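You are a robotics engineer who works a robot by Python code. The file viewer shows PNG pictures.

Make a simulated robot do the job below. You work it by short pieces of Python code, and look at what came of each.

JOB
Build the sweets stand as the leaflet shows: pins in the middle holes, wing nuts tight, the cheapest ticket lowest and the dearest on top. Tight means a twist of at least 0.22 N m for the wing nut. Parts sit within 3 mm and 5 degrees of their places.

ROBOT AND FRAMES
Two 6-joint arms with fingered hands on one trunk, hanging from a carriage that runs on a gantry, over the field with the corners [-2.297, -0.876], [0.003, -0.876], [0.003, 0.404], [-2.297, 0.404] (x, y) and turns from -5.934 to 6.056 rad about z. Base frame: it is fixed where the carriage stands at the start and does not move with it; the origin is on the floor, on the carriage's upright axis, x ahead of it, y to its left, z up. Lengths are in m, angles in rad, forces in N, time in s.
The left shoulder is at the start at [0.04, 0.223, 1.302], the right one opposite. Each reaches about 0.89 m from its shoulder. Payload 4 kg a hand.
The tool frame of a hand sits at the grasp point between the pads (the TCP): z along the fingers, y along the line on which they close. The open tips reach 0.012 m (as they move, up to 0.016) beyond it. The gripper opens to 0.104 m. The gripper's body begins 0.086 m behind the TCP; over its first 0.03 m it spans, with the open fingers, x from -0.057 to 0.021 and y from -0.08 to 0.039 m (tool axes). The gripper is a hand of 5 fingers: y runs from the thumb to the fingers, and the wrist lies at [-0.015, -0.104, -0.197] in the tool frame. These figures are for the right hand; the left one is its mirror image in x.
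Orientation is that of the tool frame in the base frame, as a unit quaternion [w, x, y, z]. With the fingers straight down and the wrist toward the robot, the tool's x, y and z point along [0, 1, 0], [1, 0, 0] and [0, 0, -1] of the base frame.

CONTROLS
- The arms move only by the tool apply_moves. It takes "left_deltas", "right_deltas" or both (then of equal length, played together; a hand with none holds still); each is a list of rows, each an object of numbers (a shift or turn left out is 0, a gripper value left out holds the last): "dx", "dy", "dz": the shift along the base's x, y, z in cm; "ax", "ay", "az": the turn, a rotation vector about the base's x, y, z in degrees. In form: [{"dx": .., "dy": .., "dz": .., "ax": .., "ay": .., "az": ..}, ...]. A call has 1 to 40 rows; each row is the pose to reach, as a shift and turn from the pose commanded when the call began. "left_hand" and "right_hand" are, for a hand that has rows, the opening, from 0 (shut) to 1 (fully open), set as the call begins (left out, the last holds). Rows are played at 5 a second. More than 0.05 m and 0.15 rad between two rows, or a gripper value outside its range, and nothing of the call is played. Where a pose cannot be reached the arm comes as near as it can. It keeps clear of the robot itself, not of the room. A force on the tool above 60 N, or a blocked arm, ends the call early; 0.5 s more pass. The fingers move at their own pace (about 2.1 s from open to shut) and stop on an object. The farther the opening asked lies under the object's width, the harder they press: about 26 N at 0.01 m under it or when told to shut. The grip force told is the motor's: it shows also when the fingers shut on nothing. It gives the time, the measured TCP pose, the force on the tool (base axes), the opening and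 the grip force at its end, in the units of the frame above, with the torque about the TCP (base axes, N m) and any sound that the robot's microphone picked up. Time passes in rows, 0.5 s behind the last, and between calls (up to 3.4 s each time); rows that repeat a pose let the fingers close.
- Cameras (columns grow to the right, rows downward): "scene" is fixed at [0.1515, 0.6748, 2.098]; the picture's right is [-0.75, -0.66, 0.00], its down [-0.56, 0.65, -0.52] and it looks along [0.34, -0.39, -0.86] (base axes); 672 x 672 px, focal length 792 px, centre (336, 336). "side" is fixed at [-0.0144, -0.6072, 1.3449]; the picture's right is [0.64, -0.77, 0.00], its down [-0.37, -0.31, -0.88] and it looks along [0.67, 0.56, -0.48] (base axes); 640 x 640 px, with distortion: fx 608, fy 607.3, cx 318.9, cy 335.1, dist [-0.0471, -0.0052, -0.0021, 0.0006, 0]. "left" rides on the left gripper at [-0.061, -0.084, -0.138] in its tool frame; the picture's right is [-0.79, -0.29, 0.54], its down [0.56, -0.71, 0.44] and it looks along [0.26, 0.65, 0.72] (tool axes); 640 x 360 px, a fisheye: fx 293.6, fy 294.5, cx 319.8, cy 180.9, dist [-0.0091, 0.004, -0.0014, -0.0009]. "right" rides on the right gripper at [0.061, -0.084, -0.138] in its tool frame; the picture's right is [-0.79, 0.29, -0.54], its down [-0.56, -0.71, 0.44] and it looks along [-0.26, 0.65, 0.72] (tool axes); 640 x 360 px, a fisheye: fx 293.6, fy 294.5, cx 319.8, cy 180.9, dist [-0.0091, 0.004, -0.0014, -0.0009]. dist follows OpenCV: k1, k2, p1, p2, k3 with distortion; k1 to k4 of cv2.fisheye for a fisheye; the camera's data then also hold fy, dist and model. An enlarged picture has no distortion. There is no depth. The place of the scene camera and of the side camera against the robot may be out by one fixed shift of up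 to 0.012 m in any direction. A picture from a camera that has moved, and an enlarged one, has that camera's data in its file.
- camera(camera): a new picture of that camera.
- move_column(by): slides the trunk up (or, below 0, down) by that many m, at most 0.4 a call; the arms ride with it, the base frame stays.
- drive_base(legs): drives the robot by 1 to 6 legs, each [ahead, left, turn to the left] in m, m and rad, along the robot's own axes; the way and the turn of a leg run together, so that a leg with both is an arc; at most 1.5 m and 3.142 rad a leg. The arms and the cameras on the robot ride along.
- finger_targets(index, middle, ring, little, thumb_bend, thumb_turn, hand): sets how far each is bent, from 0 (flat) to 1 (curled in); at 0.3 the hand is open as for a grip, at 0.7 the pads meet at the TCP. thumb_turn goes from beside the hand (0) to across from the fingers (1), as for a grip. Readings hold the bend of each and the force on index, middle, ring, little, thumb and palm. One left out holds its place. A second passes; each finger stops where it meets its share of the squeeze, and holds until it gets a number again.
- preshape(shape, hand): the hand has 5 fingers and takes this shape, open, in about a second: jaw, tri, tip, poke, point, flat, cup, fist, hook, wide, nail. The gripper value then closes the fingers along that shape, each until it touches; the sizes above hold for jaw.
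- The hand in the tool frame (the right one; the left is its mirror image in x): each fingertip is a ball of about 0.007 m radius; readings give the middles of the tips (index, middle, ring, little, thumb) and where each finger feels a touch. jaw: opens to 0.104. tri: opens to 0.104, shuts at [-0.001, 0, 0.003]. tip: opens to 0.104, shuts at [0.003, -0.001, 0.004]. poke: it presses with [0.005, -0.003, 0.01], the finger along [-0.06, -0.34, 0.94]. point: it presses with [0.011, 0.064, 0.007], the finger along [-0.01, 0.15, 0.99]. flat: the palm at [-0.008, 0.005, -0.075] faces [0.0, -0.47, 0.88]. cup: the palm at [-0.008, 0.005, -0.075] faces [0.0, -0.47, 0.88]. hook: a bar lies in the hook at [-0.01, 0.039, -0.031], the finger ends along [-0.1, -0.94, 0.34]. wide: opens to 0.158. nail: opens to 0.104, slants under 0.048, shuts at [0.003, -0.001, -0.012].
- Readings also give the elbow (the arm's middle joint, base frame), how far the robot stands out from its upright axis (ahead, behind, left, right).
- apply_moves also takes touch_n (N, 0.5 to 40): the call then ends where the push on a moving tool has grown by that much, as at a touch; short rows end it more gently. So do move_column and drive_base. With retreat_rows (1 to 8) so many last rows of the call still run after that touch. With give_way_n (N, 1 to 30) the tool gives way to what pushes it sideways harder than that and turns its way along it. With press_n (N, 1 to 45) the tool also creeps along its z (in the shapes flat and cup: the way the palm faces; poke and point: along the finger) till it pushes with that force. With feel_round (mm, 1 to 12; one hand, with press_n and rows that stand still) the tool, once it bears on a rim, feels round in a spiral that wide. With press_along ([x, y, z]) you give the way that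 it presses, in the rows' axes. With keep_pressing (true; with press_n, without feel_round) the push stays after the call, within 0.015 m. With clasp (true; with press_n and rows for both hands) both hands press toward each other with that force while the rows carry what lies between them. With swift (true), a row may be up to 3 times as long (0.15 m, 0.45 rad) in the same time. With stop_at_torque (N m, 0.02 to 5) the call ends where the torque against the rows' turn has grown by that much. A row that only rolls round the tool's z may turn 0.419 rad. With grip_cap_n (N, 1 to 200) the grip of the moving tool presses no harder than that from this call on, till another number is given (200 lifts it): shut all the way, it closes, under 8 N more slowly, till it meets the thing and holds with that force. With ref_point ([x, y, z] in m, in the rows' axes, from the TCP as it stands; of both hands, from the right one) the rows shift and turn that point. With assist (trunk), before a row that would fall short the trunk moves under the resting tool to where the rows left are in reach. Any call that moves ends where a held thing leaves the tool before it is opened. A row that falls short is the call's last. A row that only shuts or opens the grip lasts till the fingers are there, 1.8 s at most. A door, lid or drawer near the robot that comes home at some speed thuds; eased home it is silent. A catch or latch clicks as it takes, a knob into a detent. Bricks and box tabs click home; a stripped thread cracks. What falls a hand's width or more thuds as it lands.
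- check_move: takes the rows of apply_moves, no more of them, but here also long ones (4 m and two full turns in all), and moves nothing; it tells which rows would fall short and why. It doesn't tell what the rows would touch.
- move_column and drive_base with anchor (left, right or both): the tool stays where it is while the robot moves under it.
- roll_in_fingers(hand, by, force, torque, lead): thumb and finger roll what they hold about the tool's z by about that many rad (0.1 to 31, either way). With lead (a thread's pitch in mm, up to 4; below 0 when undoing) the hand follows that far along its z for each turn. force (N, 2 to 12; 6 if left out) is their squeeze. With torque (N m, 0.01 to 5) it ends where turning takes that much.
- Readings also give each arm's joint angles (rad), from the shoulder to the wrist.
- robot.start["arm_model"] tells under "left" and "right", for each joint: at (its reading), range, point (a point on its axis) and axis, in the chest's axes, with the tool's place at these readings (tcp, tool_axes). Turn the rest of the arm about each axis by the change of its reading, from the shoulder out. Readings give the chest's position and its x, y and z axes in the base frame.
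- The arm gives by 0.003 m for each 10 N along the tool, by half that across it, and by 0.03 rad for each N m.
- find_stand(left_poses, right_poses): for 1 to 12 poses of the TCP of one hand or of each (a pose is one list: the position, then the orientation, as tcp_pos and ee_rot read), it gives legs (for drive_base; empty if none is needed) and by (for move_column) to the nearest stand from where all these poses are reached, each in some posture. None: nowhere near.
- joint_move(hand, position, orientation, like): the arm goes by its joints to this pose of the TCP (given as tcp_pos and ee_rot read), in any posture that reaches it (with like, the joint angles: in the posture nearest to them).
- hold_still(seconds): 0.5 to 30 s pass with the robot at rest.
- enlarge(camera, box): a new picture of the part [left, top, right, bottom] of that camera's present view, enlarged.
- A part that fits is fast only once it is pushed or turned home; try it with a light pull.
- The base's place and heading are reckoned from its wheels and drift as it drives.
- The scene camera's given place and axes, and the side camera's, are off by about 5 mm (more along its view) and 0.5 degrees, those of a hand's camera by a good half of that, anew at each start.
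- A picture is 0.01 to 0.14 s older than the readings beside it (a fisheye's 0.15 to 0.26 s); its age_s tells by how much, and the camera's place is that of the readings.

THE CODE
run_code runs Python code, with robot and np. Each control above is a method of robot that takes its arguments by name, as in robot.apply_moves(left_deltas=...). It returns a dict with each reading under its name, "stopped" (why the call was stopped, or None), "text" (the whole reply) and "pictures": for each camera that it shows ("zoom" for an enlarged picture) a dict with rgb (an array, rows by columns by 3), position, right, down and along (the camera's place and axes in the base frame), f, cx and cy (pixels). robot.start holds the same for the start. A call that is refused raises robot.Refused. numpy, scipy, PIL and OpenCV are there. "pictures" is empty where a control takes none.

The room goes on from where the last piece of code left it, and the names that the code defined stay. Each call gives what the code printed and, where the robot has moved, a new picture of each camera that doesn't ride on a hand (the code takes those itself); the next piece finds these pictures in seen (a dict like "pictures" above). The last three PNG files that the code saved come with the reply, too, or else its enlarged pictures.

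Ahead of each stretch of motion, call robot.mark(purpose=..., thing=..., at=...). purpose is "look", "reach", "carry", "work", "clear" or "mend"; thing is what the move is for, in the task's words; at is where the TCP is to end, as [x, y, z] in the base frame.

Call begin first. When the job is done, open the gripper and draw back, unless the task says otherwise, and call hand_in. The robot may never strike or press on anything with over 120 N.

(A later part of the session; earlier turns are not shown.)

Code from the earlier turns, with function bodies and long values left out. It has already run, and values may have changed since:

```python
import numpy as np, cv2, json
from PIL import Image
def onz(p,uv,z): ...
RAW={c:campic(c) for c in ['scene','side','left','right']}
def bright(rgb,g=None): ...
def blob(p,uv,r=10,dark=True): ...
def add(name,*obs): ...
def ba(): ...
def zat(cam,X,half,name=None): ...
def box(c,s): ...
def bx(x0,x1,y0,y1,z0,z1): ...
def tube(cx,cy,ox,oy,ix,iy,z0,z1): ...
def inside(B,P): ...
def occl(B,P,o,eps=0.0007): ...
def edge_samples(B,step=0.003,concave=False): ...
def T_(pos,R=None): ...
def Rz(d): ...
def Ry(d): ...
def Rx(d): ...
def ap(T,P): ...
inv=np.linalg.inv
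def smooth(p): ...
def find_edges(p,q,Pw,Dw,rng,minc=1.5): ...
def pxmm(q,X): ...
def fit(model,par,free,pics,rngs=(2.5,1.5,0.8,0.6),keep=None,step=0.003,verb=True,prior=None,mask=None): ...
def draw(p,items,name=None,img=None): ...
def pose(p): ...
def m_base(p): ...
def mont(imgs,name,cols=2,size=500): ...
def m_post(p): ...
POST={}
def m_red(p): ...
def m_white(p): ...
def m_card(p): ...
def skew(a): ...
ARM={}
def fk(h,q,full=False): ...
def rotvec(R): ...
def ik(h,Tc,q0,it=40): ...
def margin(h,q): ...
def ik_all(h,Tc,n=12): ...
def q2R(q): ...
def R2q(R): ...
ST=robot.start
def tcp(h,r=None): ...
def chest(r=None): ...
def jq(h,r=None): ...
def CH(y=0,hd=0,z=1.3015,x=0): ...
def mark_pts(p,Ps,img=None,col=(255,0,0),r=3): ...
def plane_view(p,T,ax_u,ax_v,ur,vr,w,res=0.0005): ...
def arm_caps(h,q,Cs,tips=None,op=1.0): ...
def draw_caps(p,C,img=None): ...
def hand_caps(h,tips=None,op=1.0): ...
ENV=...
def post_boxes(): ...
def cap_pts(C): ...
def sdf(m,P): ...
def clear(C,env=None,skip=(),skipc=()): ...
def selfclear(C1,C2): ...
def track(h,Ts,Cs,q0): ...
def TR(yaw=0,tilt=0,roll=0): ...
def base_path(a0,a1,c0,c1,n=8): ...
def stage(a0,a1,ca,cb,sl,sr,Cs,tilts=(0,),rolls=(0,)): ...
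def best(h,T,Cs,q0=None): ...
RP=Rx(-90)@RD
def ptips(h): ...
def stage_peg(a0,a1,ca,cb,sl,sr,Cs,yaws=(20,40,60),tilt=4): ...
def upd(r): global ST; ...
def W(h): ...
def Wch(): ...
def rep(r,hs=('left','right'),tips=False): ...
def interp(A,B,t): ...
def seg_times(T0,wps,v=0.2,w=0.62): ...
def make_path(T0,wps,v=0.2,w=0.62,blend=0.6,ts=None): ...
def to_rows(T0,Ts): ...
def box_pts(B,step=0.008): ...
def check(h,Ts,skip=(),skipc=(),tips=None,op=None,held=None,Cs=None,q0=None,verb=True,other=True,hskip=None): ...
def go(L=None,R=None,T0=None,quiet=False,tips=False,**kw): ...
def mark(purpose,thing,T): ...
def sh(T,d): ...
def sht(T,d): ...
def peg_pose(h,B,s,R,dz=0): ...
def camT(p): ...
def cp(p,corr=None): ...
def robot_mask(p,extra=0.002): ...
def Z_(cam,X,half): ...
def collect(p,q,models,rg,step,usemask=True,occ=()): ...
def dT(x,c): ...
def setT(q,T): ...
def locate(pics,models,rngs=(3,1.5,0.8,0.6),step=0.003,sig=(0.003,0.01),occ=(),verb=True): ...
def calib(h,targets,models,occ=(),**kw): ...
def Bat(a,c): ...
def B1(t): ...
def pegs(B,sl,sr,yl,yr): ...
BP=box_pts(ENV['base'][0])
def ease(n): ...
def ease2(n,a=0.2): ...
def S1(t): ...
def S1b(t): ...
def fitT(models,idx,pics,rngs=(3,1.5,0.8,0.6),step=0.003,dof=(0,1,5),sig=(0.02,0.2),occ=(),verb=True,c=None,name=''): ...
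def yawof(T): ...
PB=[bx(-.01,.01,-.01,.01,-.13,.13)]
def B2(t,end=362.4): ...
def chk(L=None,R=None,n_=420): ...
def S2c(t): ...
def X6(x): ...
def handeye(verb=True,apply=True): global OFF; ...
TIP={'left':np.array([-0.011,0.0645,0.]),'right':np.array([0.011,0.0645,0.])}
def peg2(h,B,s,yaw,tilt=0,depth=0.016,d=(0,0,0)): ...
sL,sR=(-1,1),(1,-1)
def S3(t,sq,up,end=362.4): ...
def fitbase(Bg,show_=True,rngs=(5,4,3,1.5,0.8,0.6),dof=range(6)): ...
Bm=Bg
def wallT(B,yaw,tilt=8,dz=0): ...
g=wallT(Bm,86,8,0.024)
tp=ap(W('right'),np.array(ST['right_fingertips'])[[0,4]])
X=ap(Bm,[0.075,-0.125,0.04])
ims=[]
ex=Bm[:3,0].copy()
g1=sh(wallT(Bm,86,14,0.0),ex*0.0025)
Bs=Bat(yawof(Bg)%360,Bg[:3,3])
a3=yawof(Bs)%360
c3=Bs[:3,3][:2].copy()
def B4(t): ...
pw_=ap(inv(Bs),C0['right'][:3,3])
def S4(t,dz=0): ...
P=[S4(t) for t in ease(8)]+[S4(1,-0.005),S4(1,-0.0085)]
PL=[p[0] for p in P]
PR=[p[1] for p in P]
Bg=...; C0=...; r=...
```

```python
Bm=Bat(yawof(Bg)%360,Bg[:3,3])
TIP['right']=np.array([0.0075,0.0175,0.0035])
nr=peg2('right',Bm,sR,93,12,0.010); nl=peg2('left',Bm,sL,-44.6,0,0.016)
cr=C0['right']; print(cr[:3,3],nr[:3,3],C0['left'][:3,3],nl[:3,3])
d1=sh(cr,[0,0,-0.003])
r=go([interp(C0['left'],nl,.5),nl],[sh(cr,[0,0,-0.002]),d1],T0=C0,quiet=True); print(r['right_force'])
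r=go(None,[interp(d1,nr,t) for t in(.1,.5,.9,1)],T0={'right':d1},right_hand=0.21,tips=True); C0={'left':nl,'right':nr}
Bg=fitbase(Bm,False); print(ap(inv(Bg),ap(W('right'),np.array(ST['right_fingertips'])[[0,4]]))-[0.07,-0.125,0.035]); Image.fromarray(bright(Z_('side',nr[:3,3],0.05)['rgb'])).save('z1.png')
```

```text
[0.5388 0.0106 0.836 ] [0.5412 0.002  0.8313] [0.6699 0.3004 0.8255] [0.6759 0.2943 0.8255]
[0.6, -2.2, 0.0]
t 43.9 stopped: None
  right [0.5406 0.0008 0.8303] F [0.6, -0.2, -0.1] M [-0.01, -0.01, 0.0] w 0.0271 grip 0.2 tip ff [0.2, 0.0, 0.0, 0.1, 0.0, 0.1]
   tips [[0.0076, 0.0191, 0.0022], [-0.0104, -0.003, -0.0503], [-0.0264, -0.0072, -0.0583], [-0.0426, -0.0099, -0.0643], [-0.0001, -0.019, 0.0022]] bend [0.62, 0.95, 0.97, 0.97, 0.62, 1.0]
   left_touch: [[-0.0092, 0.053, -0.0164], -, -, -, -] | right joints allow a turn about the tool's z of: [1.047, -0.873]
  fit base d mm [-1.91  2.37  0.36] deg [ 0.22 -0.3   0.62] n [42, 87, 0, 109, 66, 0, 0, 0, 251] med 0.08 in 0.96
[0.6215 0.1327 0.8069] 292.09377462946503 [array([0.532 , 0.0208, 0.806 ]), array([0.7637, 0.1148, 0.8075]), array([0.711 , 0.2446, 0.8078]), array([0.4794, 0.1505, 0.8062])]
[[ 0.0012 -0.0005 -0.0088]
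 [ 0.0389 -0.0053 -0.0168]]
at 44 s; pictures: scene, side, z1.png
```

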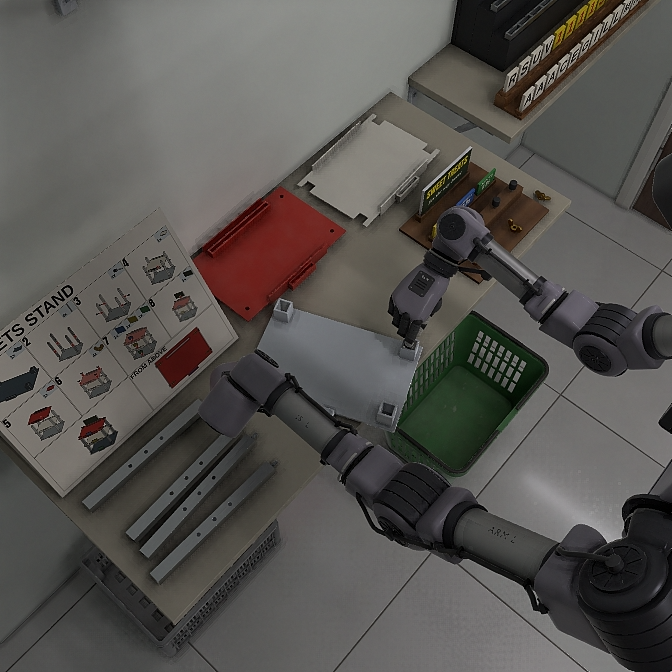

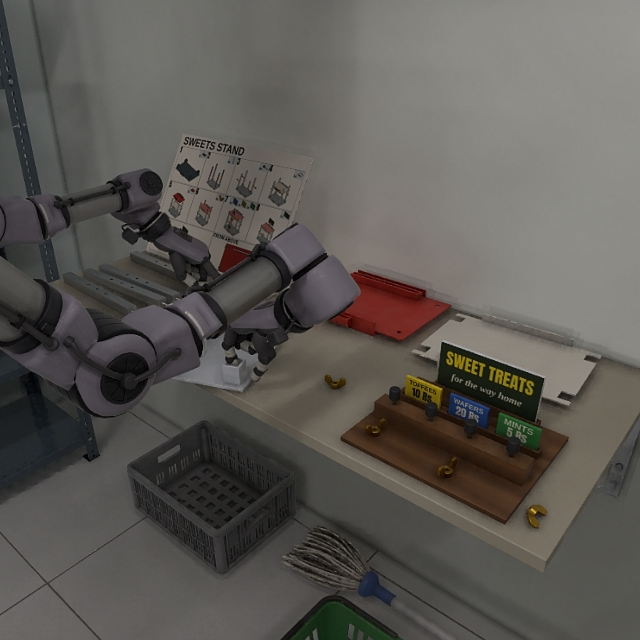

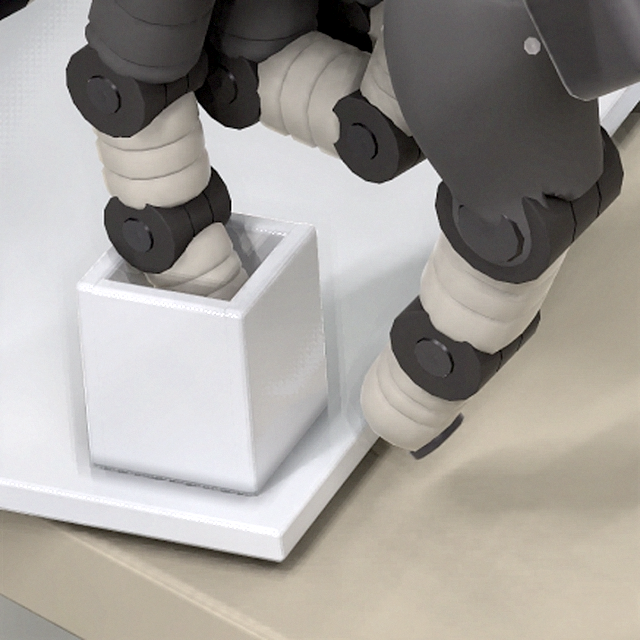

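```python
cm2=Bg[:3,3][:2].copy(); a2=yawof(Bg)%360; cf=np.array([0.622,0.167]); TIP['right']=np.array([0.0076,0.019,0.0025])
def B5(t,end=362.6):
    u=np.clip((t-0.5)/0.5,0,1)**1.6
    return Bat(a2+(end-a2)*t,cm2+(cf-cm2)*u)
print(min((float(sdf(ENV[n],ap(B5(t),BP)).min()),n,t) for t in np.linspace(0,1,41) for n in ENV if n not in('base','table')))
def S5(t,B=None):
    B=B5(t) if B is None else B; u=min(1,t*8)
    return peg2('left',B,sL,-44.6-10*t,0,0.0165),peg2('right',B,sR,93-45*t,12+4*u,0.010+0.002*u)
P=[S5(t) for t in np.arange(1,31)/30]; e=S5(1,Bat(360,cf+[0,-0.003])); P+=[(interp(P[-1][0],e[0],.5),interp(P[-1][1],e[1],.5)),e]
PL=[p[0] for p in P]; PR=[p[1] for p in P]
check('left',PL,skip=('base',),other=False); check('right',PR,skip=('base',),other=False)
if chk(PL,PR):
    mark('work','base',PR[-1])
    r=go(PL,PR,T0=C0,touch_n=26,tips=True); C0={'left':PL[-1],'right':PR[-1]}
    if r['stopped'] is None: Bg=fitbase(Bat(360,cf+[0,-0.003]),True,rngs=(8,6,5,4,3,1.5,0.8,0.6))
```

```text
(0.007039610909552324, 'post3', np.float64(1.0))
  left 32 rows; margin 0.39 maxdq 0.06 clear (0.0193, 'table', 't0', 0) self (9,) held (9,) q [ 0.27  0.14  1.63  0.65 -1.49 -0.88]
  right 32 rows; margin 0.30 maxdq 0.03 clear (0.0126, 'table', 't4', 4) self (9,) held (9,) q [ 0.67 -0.09  0.92  0.67 -0.99 -1.01]
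  check_move: every row is in reach
t 49.1 stopped: stopped in row 20 (right hand): the force on the tool changed by as much as was asked; the commanded pose now lies on the row's line, as far along as the tool got
  left [0.5852 0.3334 0.829 ] F [3.6, -3.2, 1.6] M [-0.05, 0.03, 0.1] w 0.0959 grip 0.2 point ff [5.6, 0.0, 0.1, 0.1, 0.0, 0.1]
   tips [[-0.0107, 0.0508, 0.0029], [0.0101, -0.0068, -0.0579], [0.0259, -0.0101, -0.0632], [0.0428, -0.0104, -0.0671], [-0.0182, 0.0308, -0.0266]] bend [0.36, 1.0, 1.0, 1.0, 0.99, 0.88]
  right [ 0.6225 -0.025   0.8266] F [-3.9, 1.9, 0.4] M [-0.02, -0.05, 0.06] w 0.0212 grip 0.0 tip ff [4.4, 0.0, 0.0, 0.0, 0.0, 0.1]
   tips [[0.0064, 0.0131, 0.0028], [-0.0108, -0.0036, -0.0474], [-0.0263, -0.0076, -0.0543], [-0.042, -0.0099, -0.0621], [-0.0001, -0.019, 0.0022]] bend [0.67, 0.93, 0.95, 0.96, 0.62, 1.0]
   left_touch: [[-0.0106, 0.0467, 0.0014], -, -, -, -] | right_touch: [[0.0018, 0.0133, 0.0028], -, -, -, -] | left joints allow a turn about the tool's z of: [1.047, -1.047] | right joints allow a turn about the tool's z of: [1.222, -0.349] | stopped in row 20 (right hand): the force on the tool changed by as much as was asked; the commanded pose now lies on the row's line, as far along as the tool got
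at 49 s; pictures: scene, side
```

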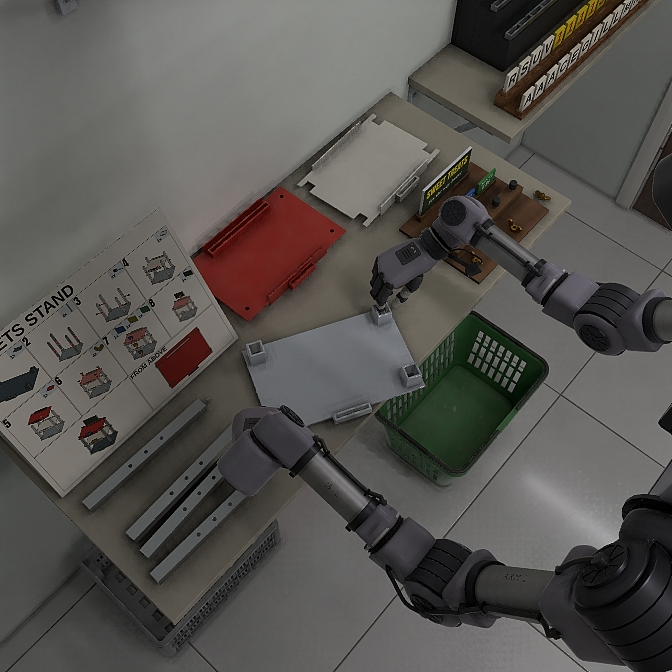

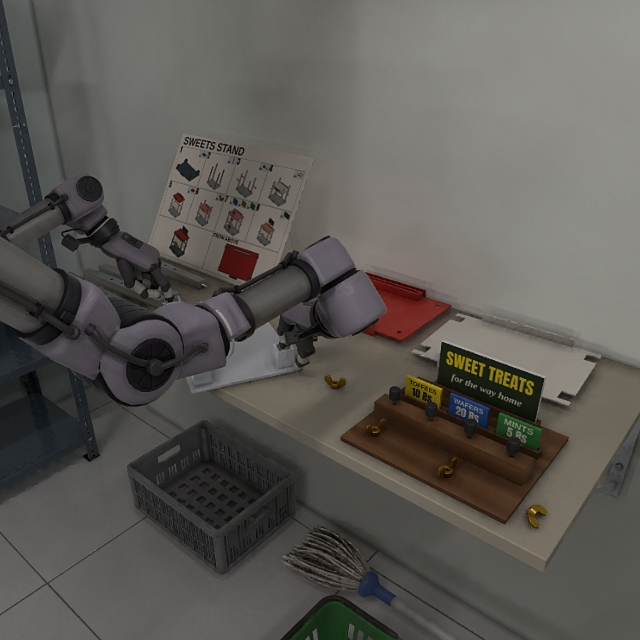

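```python
S=cp(RAW['scene']); a=onz(S,(255,347),0.8415); b=onz(S,(410,369),0.8415); c=(a+b)/2; d=a-b; yaw=np.degrees(np.arctan2(d[1],d[0]))-np.degrees(np.arctan2(0.125,0.07))+360; print(c,yaw)
Bg=fitbase(Bat(yaw,c),True,rngs=(6,5,4,3,1.5,0.8,0.6))
for h,s in(('left',sL),('right',sR)): print(h,ap(inv(Bg),ap(W(h),np.array(ST[h+'_fingertips'])[0]))-[0.07*s[0],0.125*s[1],0.035])
```

```text
[0.6198 0.1381 0.8415] 331.4105039879693
  fit base d mm [-3.1   0.69  0.34] deg [ 0.14 -0.8   0.36] n [63, 75, 6, 99, 25, 0, 0, 16, 336] med 0.10 in 0.95
[0.6167 0.1388 0.8068] 331.76930543458263 [array([ 0.6192, -0.0045,  0.8065]), array([0.7375, 0.2158, 0.8087]), array([0.6141, 0.282 , 0.8072]), array([0.4959, 0.0618, 0.805 ])]
left [-0.0062  0.0033 -0.0154]
right [ 0.0053 -0.0036 -0.0137]
at 49 s; pictures: z1.png
```

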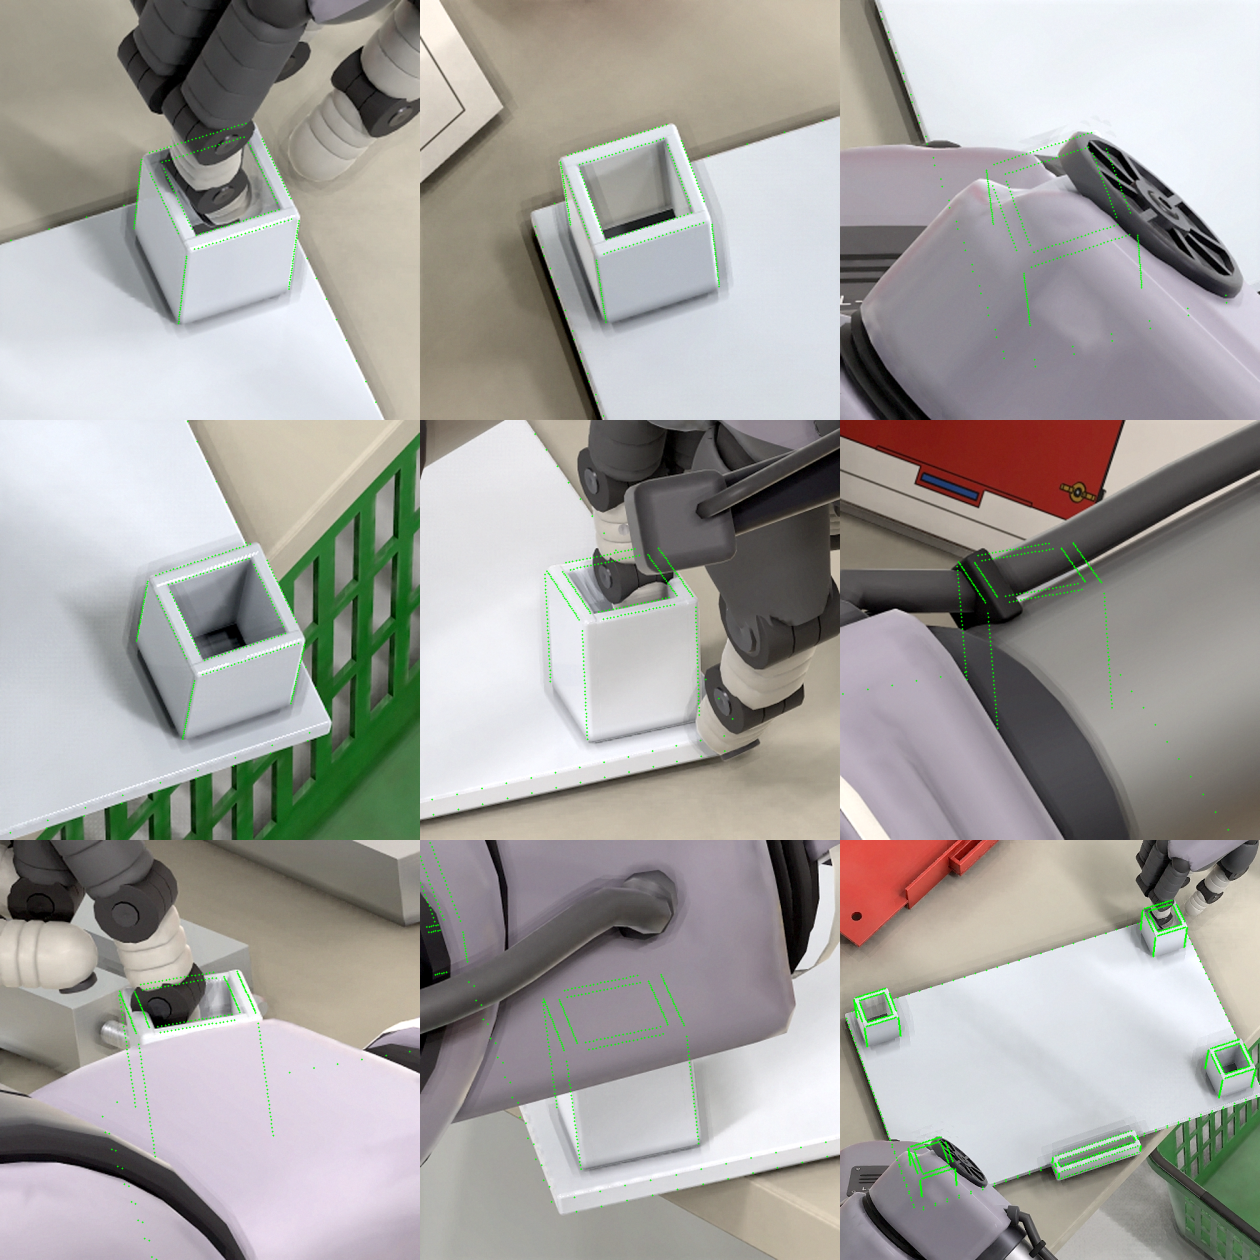

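```python
Bm=Bg; L0_,R0_=W('left'),W('right')
PL=[sh(L0_,[d,0,-0.001]) for d in(0.004,0.008)]; PR=[sh(R0_,[d,0,0.001]) for d in(-0.001,-0.001)]
mark('mend','base',sh(R0_,[0.018,0,0]))
r=go(PL,PR,touch_n=12,tips=True); C0={'left':PL[-1],'right':PR[-1]}
for h,s in(('left',sL),('right',sR)): print(h,ap(inv(Bg),ap(W(h),np.array(ST[h+'_fingertips'])[0]))-[0.07*s[0],0.125*s[1],0.035])
```

```text
t 50.0 stopped: None
  left [0.5886 0.3346 0.8258] F [-1.8, -0.1, 0.0] M [0.02, -0.02, -0.15] w 0.0959 grip 0.1 point ff [3.3, 0.0, 0.1, 0.0, 0.1, 0.0]
   tips [[-0.0105, 0.0568, 0.002], [0.0101, -0.0068, -0.0579], [0.0259, -0.0101, -0.0632], [0.0428, -0.0104, -0.0671], [-0.0182, 0.0308, -0.0266]] bend [0.33, 1.0, 1.0, 1.0, 0.99, 0.88]
  right [ 0.6216 -0.0252  0.8278] F [-0.4, -2.3, 0.2] M [0.1, 0.01, 0.02] w 0.0225 grip 0.0 tip ff [1.2, 0.0, 0.0, 0.0, 0.0, 0.1]
   tips [[0.0064, 0.0181, 0.0038], [-0.0108, -0.0036, -0.0474], [-0.0263, -0.0076, -0.0543], [-0.042, -0.0099, -0.0621], [-0.0001, -0.019, 0.0022]] bend [0.62, 0.93, 0.95, 0.96, 0.62, 1.0]
   left_touch: [[-0.0059, 0.0522, -0.0135], -, -, -, -] | right_touch: [[0.009, 0.0298, -0.0036], -, -, -, -] | left joints allow a turn about the tool's z of: [1.047, -1.047] | right joints allow a turn about the tool's z of: [1.222, -0.524]
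left [ 0.0016  0.0035 -0.0179]
right [ 0.0042  0.0008 -0.0121]
at 50 s; pictures: scene, side
```

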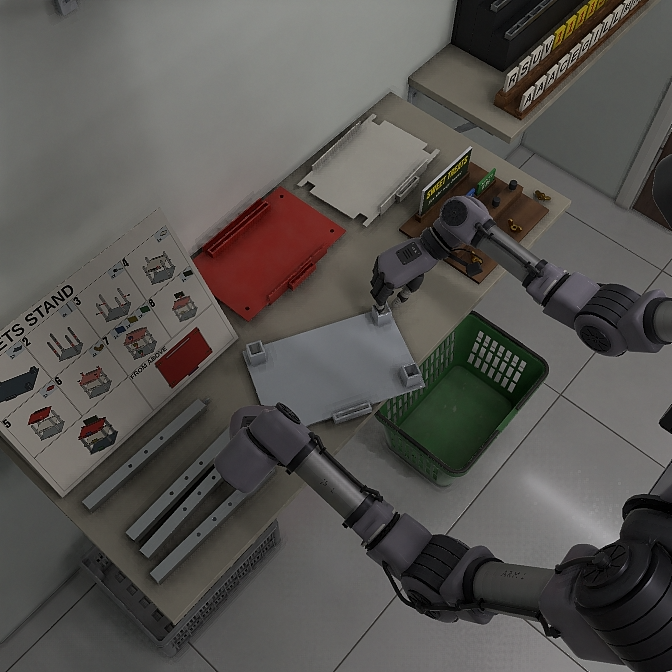

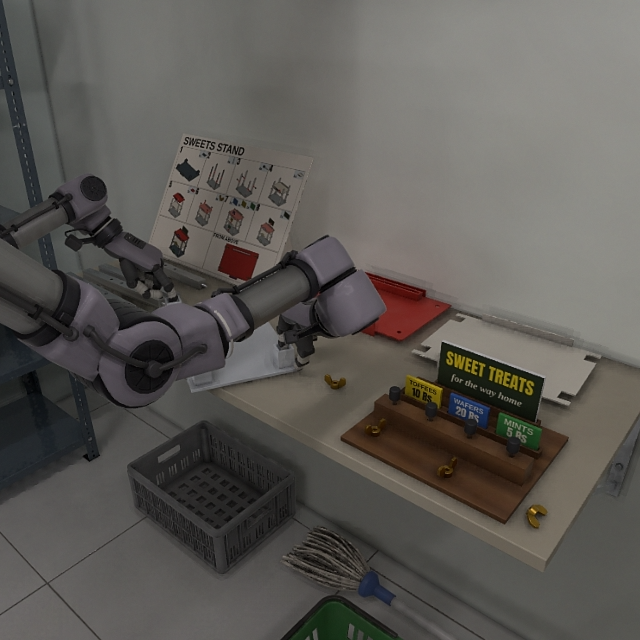

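```python
ds=np.linspace(0,1,7)[1:]
PL=[sh(C0['left'],[0.021*d,0.002*d,0.001*d]) for d in ds]; PR=[sh(C0['right'],[0.020*d,-0.001*d,0.001*d]) for d in ds]
r=go(PL,PR,T0=C0,touch_n=26,tips=True); C0={'left':PL[-1],'right':PR[-1]}
Bg=fitbase(sh(Bm,[0.006,0,0]),True,rngs=(8,6,5,4,3,1.5,0.8,0.6))
```

```text
t 51.7 stopped: None
  left [0.6063 0.3396 0.8256] F [-6.5, 3.9, 0.9] M [0.0, -0.01, -0.25] w 0.0001 grip 0.0 point ff [8.4, 0.0, 0.0, 0.0, 0.0, 0.0]
   tips [[-0.0119, 0.0651, -0.0004], [0.0101, -0.0068, -0.0579], [0.0259, -0.0101, -0.0632], [0.0428, -0.0104, -0.0671], [-0.0182, 0.0308, -0.0266]] bend [0.27, 1.0, 1.0, 1.0, 0.99, 0.88]
  right [ 0.6361 -0.0266  0.8279] F [-7.4, -2.9, 3.5] M [0.18, -0.06, 0.14] w 0.0191 grip 0.0 tip ff [11.0, 0.0, 0.1, 0.1, 0.0, 0.0]
   tips [[0.0071, 0.0172, 0.0051], [-0.0108, -0.0036, -0.0474], [-0.0263, -0.0076, -0.0543], [-0.042, -0.0099, -0.0621], [-0.0001, -0.019, 0.0022]] bend [0.61, 0.93, 0.95, 0.96, 0.62, 1.0]
   left_touch: [[-0.0084, 0.0718, 0.0033], -, -, -, -] | right_touch: [[0.0074, 0.0297, -0.0035], -, -, -, -] | left joints allow a turn about the tool's z of: [0.698, -2.618] | right joints allow a turn about the tool's z of: [1.396, -0.175]
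  fit base d mm [  9.18  -2.64 -14.64] deg [-5.09  4.23 -0.82] n [31, 13, 0, 54, 37, 0, 0, 25, 125] med 0.14 in 0.83
[0.6319 0.1362 0.7922] 330.9447151547852 [array([ 0.6328, -0.0066,  0.8045]), array([0.7533, 0.2109, 0.7784]), array([0.6309, 0.2789, 0.7799]), array([0.5104, 0.0614, 0.806 ])]
at 52 s; pictures: scene, side, z1.png
```

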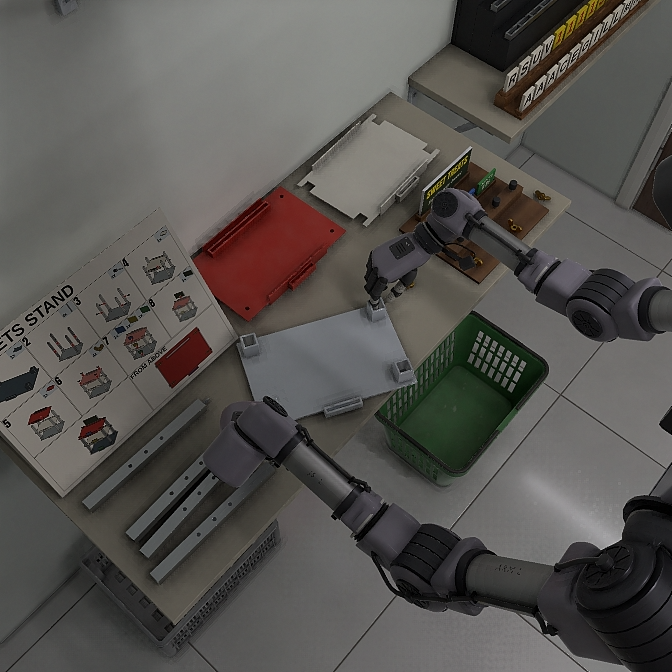

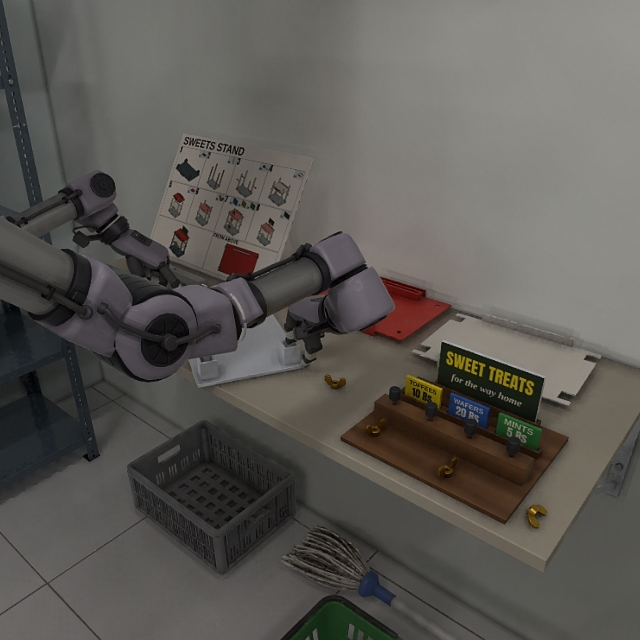

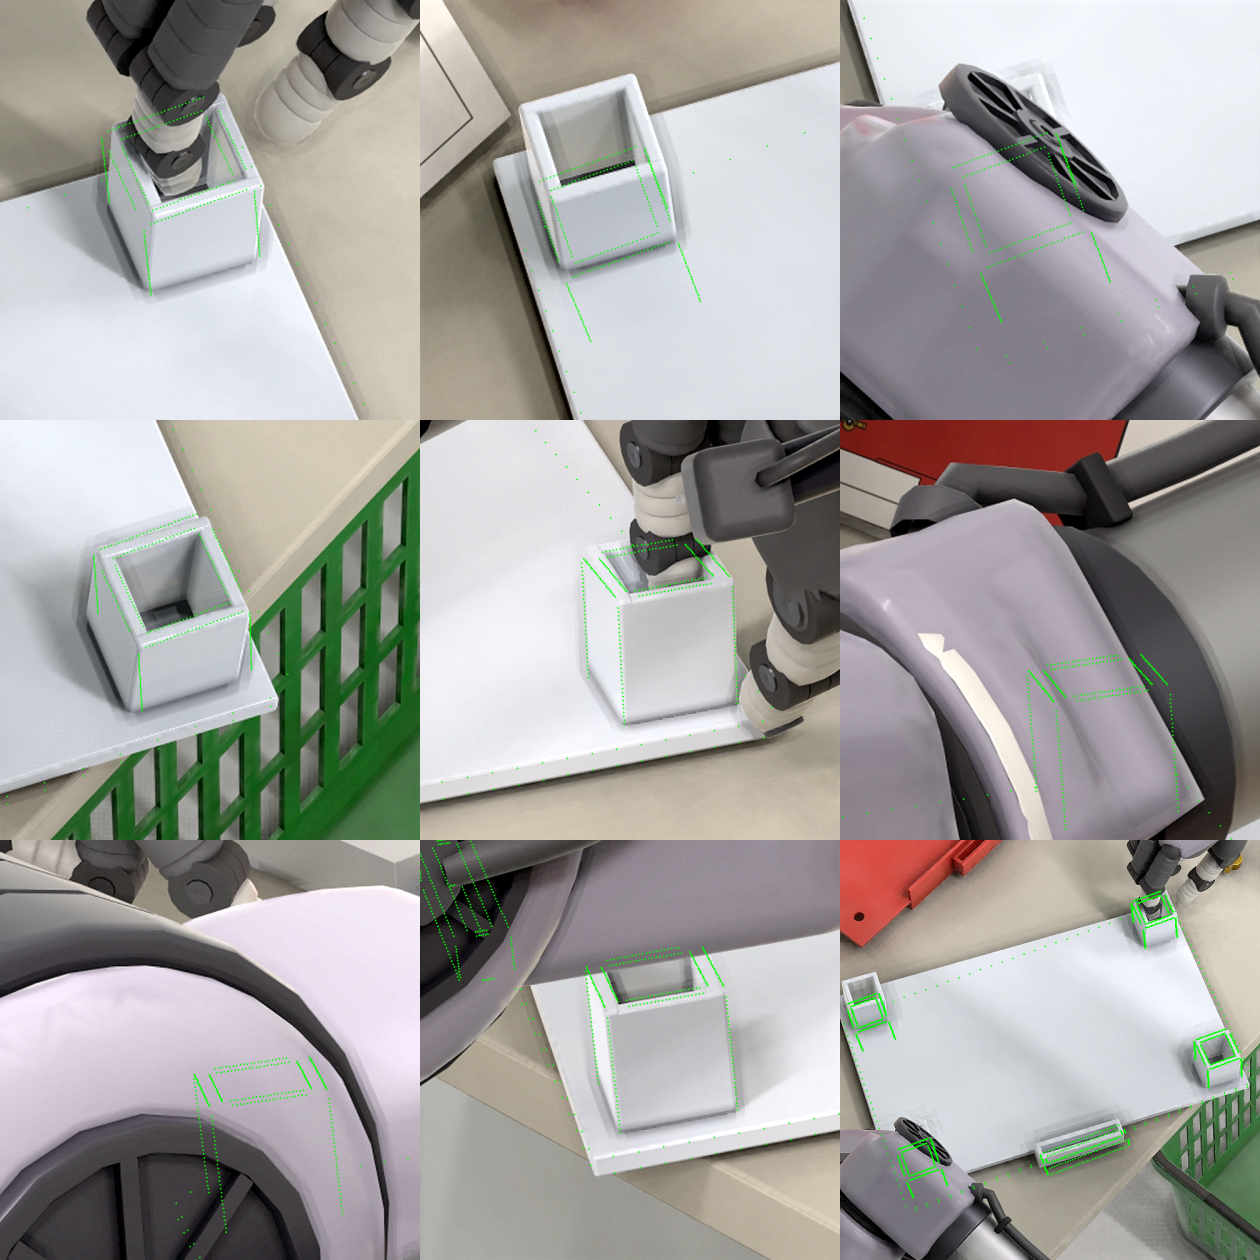

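```python
S=cp(RAW['scene']); a=onz(S,(249,340),0.8415); b=onz(S,(402,365),0.8415); c=(a+b)/2; d=a-b; yaw=np.degrees(np.arctan2(d[1],d[0]))-np.degrees(np.arctan2(0.125,0.07))+360; print(c,yaw)
Bg=fitbase(Bat(yaw,c),False,rngs=(6,5,4,3,1.5,0.8,0.6),dof=(0,1,5))
cm2=Bg[:3,3][:2].copy(); a2=yawof(Bg)%360; cf=np.array([0.622,0.167])
def B5(t,end=362.6): return Bat(a2+(end-a2)*t,cm2+(cf-cm2)*np.array([t,t**2.2]))
print(min((float(sdf(ENV[n],ap(B5(t),BP)).min()),n,t) for t in np.linspace(0,1,41) for n in ENV if n not in('base','table')))
def S5(t,B=None):
    B=B5(t) if B is None else B
    return peg2('left',B,sL,-51-4*t,0,0.016),peg2('right',B,sR,63-15*t,16,0.011)
P=[S5(t) for t in ease2(13,0.25)]; P[0]=(interp(C0['left'],P[0][0],0.5),interp(C0['right'],P[0][1],0.5))
e=S5(1,Bat(360,cf+[0,-0.004])); P+=[(interp(P[-1][0],e[0],.5),interp(P[-1][1],e[1],.5)),e]
PL=[p[0] for p in P]; PR=[p[1] for p in P]; print(C0['left'][:3,3],PL[0][:3,3],PL[1][:3,3],C0['right'][:3,3],PR[0][:3,3],PR[1][:3,3],W('left')[:3,3],W('right')[:3,3])
chk(PL,PR); Image.fromarray(draw(Z_('scene',Bg[:3,3],0.19),[(ENV['base'][0],Bg)])).save('z1.png')
```

```text
[0.6371 0.138  0.8415] 330.00932446500036
  fit base d mm [-2.12 -0.06  0.  ] deg [0.   0.   0.03] n [64, 75, 5, 96, 36, 0, 0, 19, 292] med 0.17 in 0.93
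[0.635  0.1379 0.8065] 330.03945593780827 [array([ 0.6332, -0.0053,  0.8065]), array([0.7581, 0.2112, 0.8065]), array([0.6368, 0.2812, 0.8065]), array([0.5119, 0.0646, 0.8065])]
(0.007039610909552324, 'post3', np.float64(1.0))
[0.6142 0.3354 0.829 ] [0.6087 0.3368 0.8273] [0.599  0.3384 0.8255] [ 0.6415 -0.026   0.8286] [ 0.637  -0.0258  0.8282] [ 0.6354 -0.0256  0.8277] [0.6063 0.3396 0.8256] [ 0.6361 -0.0266  0.8279]
  check_move: every row is in reach
at 52 s; pictures: scene, side, z1.png
```

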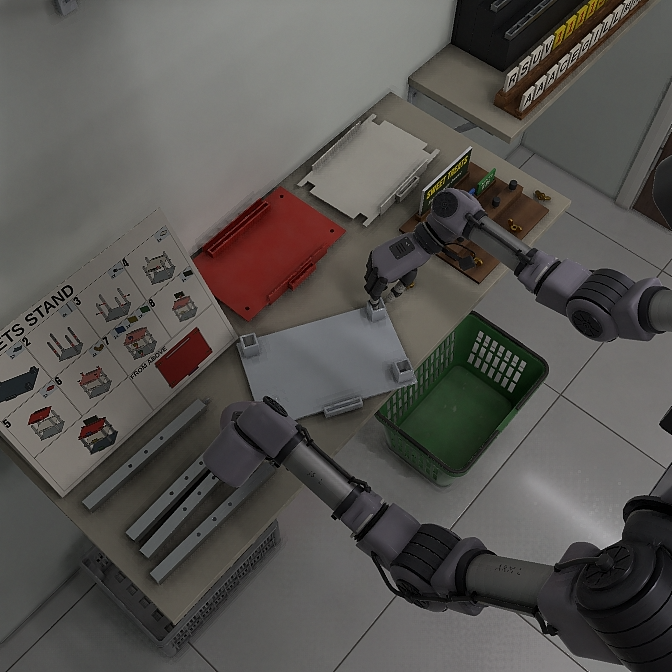

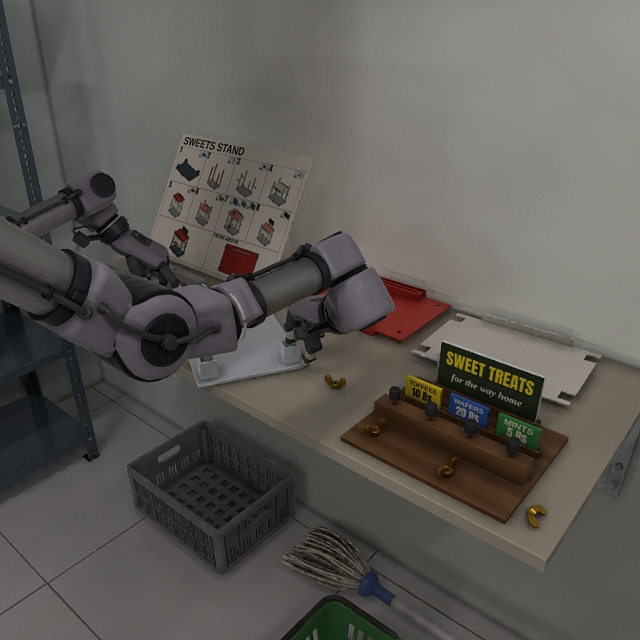

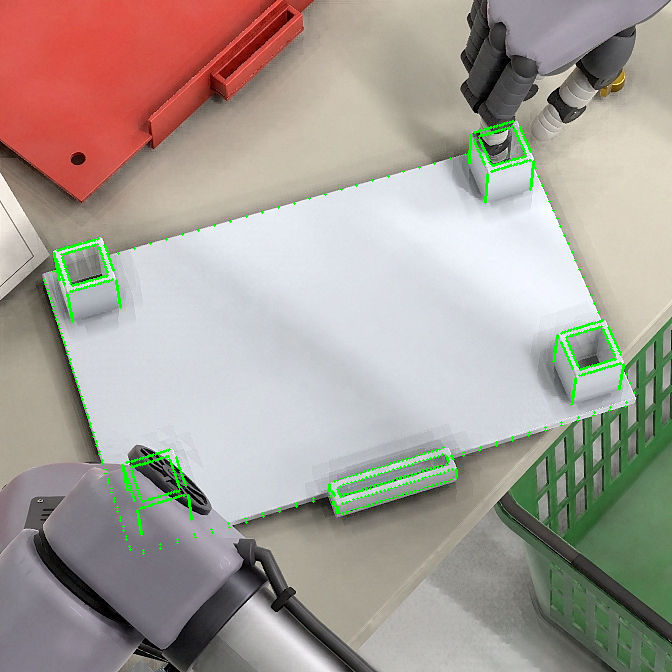

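```python
mark('work','base',PR[-1])
r=go(PL,PR,T0=C0,tips=True); C0={'left':PL[-1],'right':PR[-1]}
Bg=fitbase(Bat(360,cf+[0,-0.004]),False,rngs=(8,6,5,4,3,1.5,0.8,0.6),dof=(0,1,5))
Image.fromarray(draw(Z_('scene',Bg[:3,3],0.19),[(ENV['base'][0],Bg)])).save('z1.png')
```

```text
t 55.2 stopped: None
  left [0.5252 0.3446 0.827 ] F [1.6, -6.3, 5.7] M [-0.24, -0.05, 0.0] w 0.0961 grip 0.0 point ff [9.2, 0.0, 0.0, 0.0, 0.1, 0.0]
   tips [[-0.0109, 0.0595, 0.0012], [0.0101, -0.0068, -0.0579], [0.0259, -0.0101, -0.0632], [0.0428, -0.0104, -0.0671], [-0.0182, 0.0308, -0.0266]] bend [0.32, 1.0, 1.0, 1.0, 0.99, 0.88]
  right [0.6878 0.0137 0.8278] F [1.4, -5.3, -0.6] M [0.05, -0.02, -0.13] w 0.027 grip 0.1 tip ff [5.2, 0.0, 0.0, 0.0, 0.0, 0.0]
   tips [[0.0086, 0.0277, 0.0053], [-0.0108, -0.0036, -0.0474], [-0.0263, -0.0076, -0.0543], [-0.042, -0.0099, -0.0621], [-0.0001, -0.019, 0.0022]] bend [0.54, 0.93, 0.95, 0.96, 0.61, 1.0]
   left_touch: [[-0.0133, 0.0542, -0.0118], -, -, -, -] | right_touch: [[0.0134, 0.0344, 0.0017], -, -, -, -] | left joints allow a turn about the tool's z of: [1.047, -1.222] | right joints allow a turn about the tool's z of: [0.873, -0.349]
  fit base d mm [ 4.09 -1.88  0.  ] deg [0.   0.   0.76] n [49, 93, 0, 81, 12, 0, 0, 58, 326] med 0.08 in 0.96
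[0.6261 0.1611 0.8065] 0.7608985607574327 [array([0.6977, 0.0371, 0.8065]), array([0.6944, 0.287 , 0.8065]), array([0.5544, 0.2852, 0.8065]), array([0.5578, 0.0352, 0.8065])]
at 55 s; pictures: scene, side, z1.png
```

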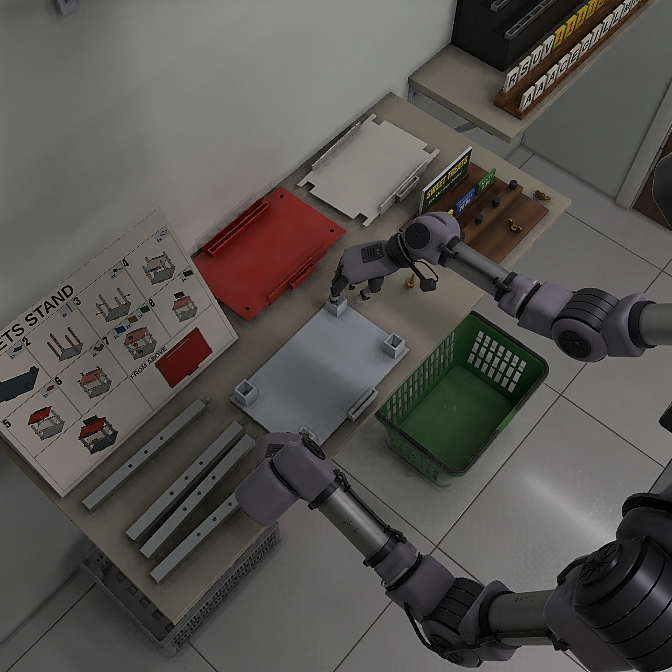

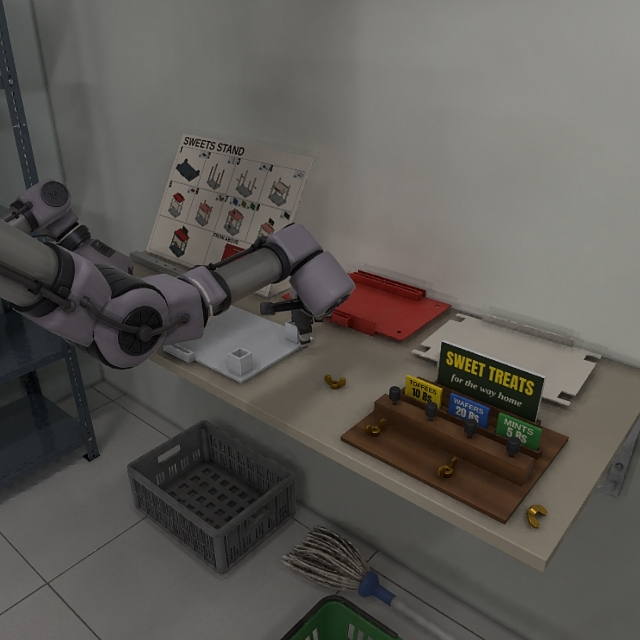

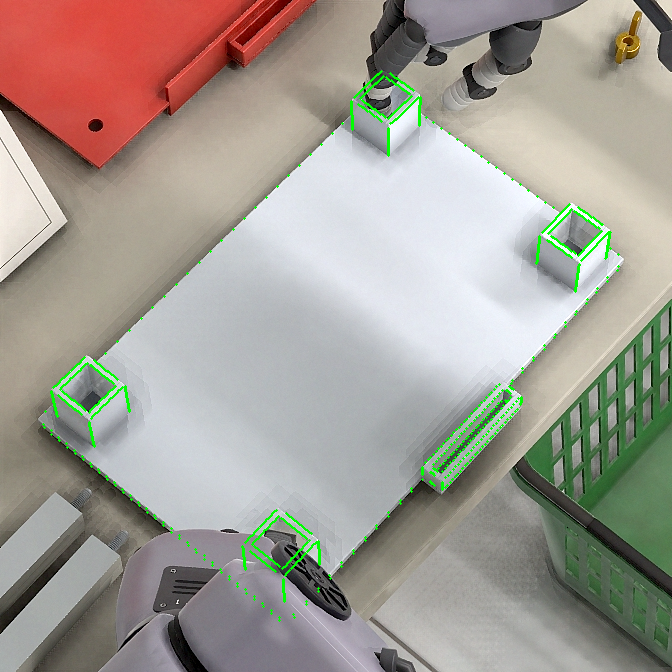

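```python
BASE=Bg; ENV['base']=(ENV['base'][0],BASE)
def post_grasp(i,dz=0.002,ds=0.0,tilt=0):
    T=ENV['post%d'%i][1]; ax=-T[:3,2]; yaw=np.degrees(np.arctan2(-ax[0],ax[1]))
    return T_(T[:3,3]+ax*ds+[0,0,dz],TR(yaw,tilt))
def post_goal(s,dz=0): return BASE@T_([s[0]*0.07,s[1]*0.125,0.13+dz])
def place_T(s,dz): return T_(post_goal(s,dz)[:3,3],BASE[:3,:3]@RP)
SOCK=[(1,-1),(-1,-1),(1,1),(-1,1)]
def elbow_in(h,q):
    T,P,_=fk(h,q,True); return P[2]
for q,h in(([0.13,-0.2,1.88,0.4,-1.61,-0.93],'right'),([0.21,-0.14,1.8,0.52,-1.68,-1.03],'right'),([0.27,-0.17,1.65,0.4,-1.72,-1.16],'right'),([0.05,-0.12,1.89,0.46,-1.5,-0.91],'left')): print(elbow_in(h,q))
res=[]
for cy in (0.0,0.04,0.08,0.115,0.15,0.2):
  for hd in (0,-8,-16,-24):
    for cz in (1.3,1.24,1.18,1.12):
        Cs=CH(cy,hd,cz); ms=[]; el=[]
        for T in [post_grasp(i) for i in POST]+[place_T(s,dz) for s in SOCK for dz in(0,0.05)]:
            q,ok=ik('left',inv(Cs)@T,ARM['left']['at'],60); ms.append(margin('left',q) if ok else -1); el.append(elbow_in('left',q))
        e=min(el,key=lambda e:e[1]+0.5*max(0,e[0]-0.05))
        res.append((round(float(min(ms)),2),cy,hd,cz,np.round(ms,2),e))
for r_ in sorted(res,key=lambda r:-r[0])[:14]: print(r_)
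```

```text
[ 0.1137 -0.1547 -0.3305]
[ 0.1406 -0.175  -0.3269]
[ 0.1596 -0.1648 -0.3188]
[ 0.0874  0.1819 -0.3397]
(0.32, 0.04, -8, 1.18, array([0.75, 0.75, 0.76, 0.39, 0.47, 0.46, 0.4 , 0.38, 0.76, 0.91, 0.41, 0.32]), array([ 0.1093,  0.2234, -0.3384]))
(0.26, 0.08, -8, 1.24, array([0.81, 0.84, 0.84, 0.3 , 0.4 , 0.38, 0.3 , 0.26, 0.64, 0.84, 0.64, 0.62]), array([ 0.1127,  0.1751, -0.3343]))
(0.25, 0.15, -16, 1.3, array([0.79, 0.88, 0.85, 0.5 , 0.44, 0.41, 0.3 , 0.25, 0.66, 0.81, 0.5 , 0.48]), array([ 0.0907,  0.1722, -0.3379]))
(0.23, 0.115, -16, 1.3, array([0.83, 0.97, 0.92, 0.42, 0.5 , 0.49, 0.4 , 0.36, 0.57, 0.73, 0.33, 0.23]), array([ 0.0808,  0.2088, -0.3427]))
(0.22, 0.08, -8, 1.18, array([0.69, 0.69, 0.71, 0.53, 0.38, 0.36, 0.25, 0.22, 0.87, 0.94, 0.6 , 0.51]), array([ 0.1315,  0.1598, -0.3271]))
(0.2, 0.15, -16, 1.24, array([0.63, 0.81, 0.83, 0.72, 0.41, 0.38, 0.24, 0.2 , 0.79, 0.73, 0.45, 0.33]), array([ 0.1002,  0.153 , -0.3329]))
(0.18, 0.04, -8, 1.12, array([0.66, 0.62, 0.62, 0.54, 0.46, 0.45, 0.38, 0.35, 0.93, 0.98, 0.3 , 0.18]), array([ 0.1303,  0.2145, -0.3333]))
(0.17, 0.08, -8, 1.12, array([0.59, 0.55, 0.57, 0.65, 0.36, 0.34, 0.21, 0.17, 0.94, 0.94, 0.49, 0.42]), array([ 0.1355,  0.1574, -0.3254]))
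(0.14, 0.04, 0, 1.12, array([0.54, 0.55, 0.6 , 0.15, 0.29, 0.27, 0.17, 0.14, 0.77, 0.84, 0.71, 0.63]), array([ 0.1762,  0.1325, -0.3043]))
(0.14, 0.115, -8, 1.24, array([0.77, 0.8 , 0.76, 0.42, 0.33, 0.31, 0.19, 0.14, 0.73, 0.87, 0.69, 0.61]), array([ 0.1167,  0.1356, -0.3253]))
(0.12, 0.15, -16, 1.18, array([0.5 , 0.68, 0.68, 0.8 , 0.38, 0.36, 0.19, 0.14, 0.72, 0.69, 0.31, 0.12]), array([ 0.1198,  0.1345, -0.3242]))
(0.12, 0.2, -16, 1.3, array([0.76, 0.75, 0.73, 0.56, 0.36, 0.32, 0.18, 0.12, 0.75, 0.75, 0.56, 0.47]), array([ 0.1044,  0.1273, -0.3256]))
(0.11, 0.15, -8, 1.3, array([0.77, 0.68, 0.65, 0.15, 0.32, 0.28, 0.17, 0.11, 0.46, 0.75, 0.77, 0.7 ]), array([ 0.114 ,  0.1239, -0.3225]))
(0.1, 0.0, -8, 1.18, array([0.83, 0.81, 0.81, 0.1 , 0.57, 0.56, 0.52, 0.42, 0.61, 0.78, 0.26, 0.13]), array([ 0.1016,  0.2779, -0.3354]))
at 55 s; pictures: none, as the robot has not moved
```

```python
def turnT(deg,r=None):
    c=Wch()[:3,3]*[1,1,0]; return dT(np.array([0,0,0,0,0,np.radians(deg)]),c)
PARK=T_([0.53,-0.16,0.92],TR(40)); pre=turnT(14)@PARK
g=post_grasp(1,0.0045)
PL=make_path(C0['left'],[(sh(W('left'),[0.002,-0.002,0.055]),0.09),sh(g,[0,0,0.075])]); PR=make_path(C0['right'],[(sh(W('right'),[0.002,0.0,0.055]),0.09),pre])
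check('left',PL[2:],other=False); check('right',PR[2:],other=False)
if chk(PL,PR):
    mark('clear','base',PL[-1])
    r=go(PL,PR,T0=C0)
    mark('reach','post',g)
    r=upd(robot.preshape(shape='jaw',hand='left')); rep(r,['left'],True)
    BASE=fitbase(BASE,False,rngs=(2,1.5,0.8,0.6),dof=(0,1,5)); ENV['base']=(ENV['base'][0],BASE)
    POSTM=lambda i:(PB,ENV['post%d'%i][1])
    lp=calib('left',[(g[:3,3]+[0,-0.09,0],0.07),([0.68,0.40,0.81],0.08),(ap(BASE,[0.07,0.125,0.02]),0.05),(ap(BASE,[-0.07,0.125,0.02]),0.05)],[ENV['base']]+[POSTM(i) for i in POST],rngs=(4,3,2,1.5,1,0.6),sig=(0.01,0.02))
    rp_=calib('right',[(ap(BASE,[0.07,-0.125,0.02]),0.05),(ap(BASE,[-0.07,-0.125,0.02]),0.05),(ap(BASE,[0,0.125,0.02]),0.1)],[ENV['base']],rngs=(4,3,2,1.5,1,0.6),sig=(0.01,0.02))
    mont([draw(p,[ENV['base']]+[POSTM(i) for i in POST]) for p in lp+rp_],'z1.png',4,450)
```

```text
left 12 rows; margin 0.43 maxdq 0.10 clear (0.0042, 'base', 't0', 0) self (9,) held (9,) q [ 0.3   0.31  1.66  0.32 -1.31  0.  ]
  right 8 rows; margin 0.27 maxdq 0.14 clear (0.006, 'base', 't0', 0) self (9,) held (9,) q [ 0.5  -0.13  1.59  0.38 -1.66 -0.78]
  check_move: every row is in reach
t 58.5 stopped: None
  left [0.5693 0.4882 0.8865] F [0.9, -0.1, 0.5] M [-0.03, 0.01, 0.01] w 0.0 grip 0.1 point ff [0.0, 0.0, 0.0, 0.1, 0.0, 0.0]
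  right [ 0.5814 -0.0232  0.9219] F [0.5, 0.0, 0.1] M [0.03, 0.0, -0.04] w 0.023 grip 0.0 tip ff [0.1, 0.1, 0.1, 0.0, 0.0, 0.0]
   left joints allow a turn about the tool's z of: [1.745, -2.618] | right joints allow a turn about the tool's z of: [0.349, -0.873]
t 59.4 stopped: None
  left [0.5695 0.4884 0.8867] F [0.5, -0.2, -0.1] M [-0.01, 0.02, -0.01] w 0.0934 grip 0.0 jaw ff [0.1, 0.1, 0.0, 0.0, 0.0, 0.0]
   tips [[-0.011, 0.0584, 0.0032], [0.0096, 0.0515, 0.0044], [0.0302, 0.0483, 0.0023], [0.0528, 0.0451, -0.0134], [-0.0009, -0.0559, 0.0031]] bend [0.3, 0.37, 0.37, 0.42, 0.34, 0.97]
  fit base d mm [ 0.06 -0.05  0.  ] deg [ 0.    0.   -0.04] n [71, 87, 78, 84, 65, 26, 0, 72, 430] med 0.11 in 0.92
[0.6262 0.1611 0.8065] 0.7177876988825425 [array([0.6977, 0.037 , 0.8065]), array([0.6946, 0.2869, 0.8065]), array([0.5546, 0.2852, 0.8065]), array([0.5577, 0.0352, 0.8065])]
  locate left d mm [-0.88 -1.09  1.16] deg [0.02 0.01 0.02] n 800 med 0.09
  locate right d mm [0.88 0.63 2.18] deg [-0.27  0.21 -0.13] n 322 med 0.10
at 60 s; pictures: scene, side, z1.png
```

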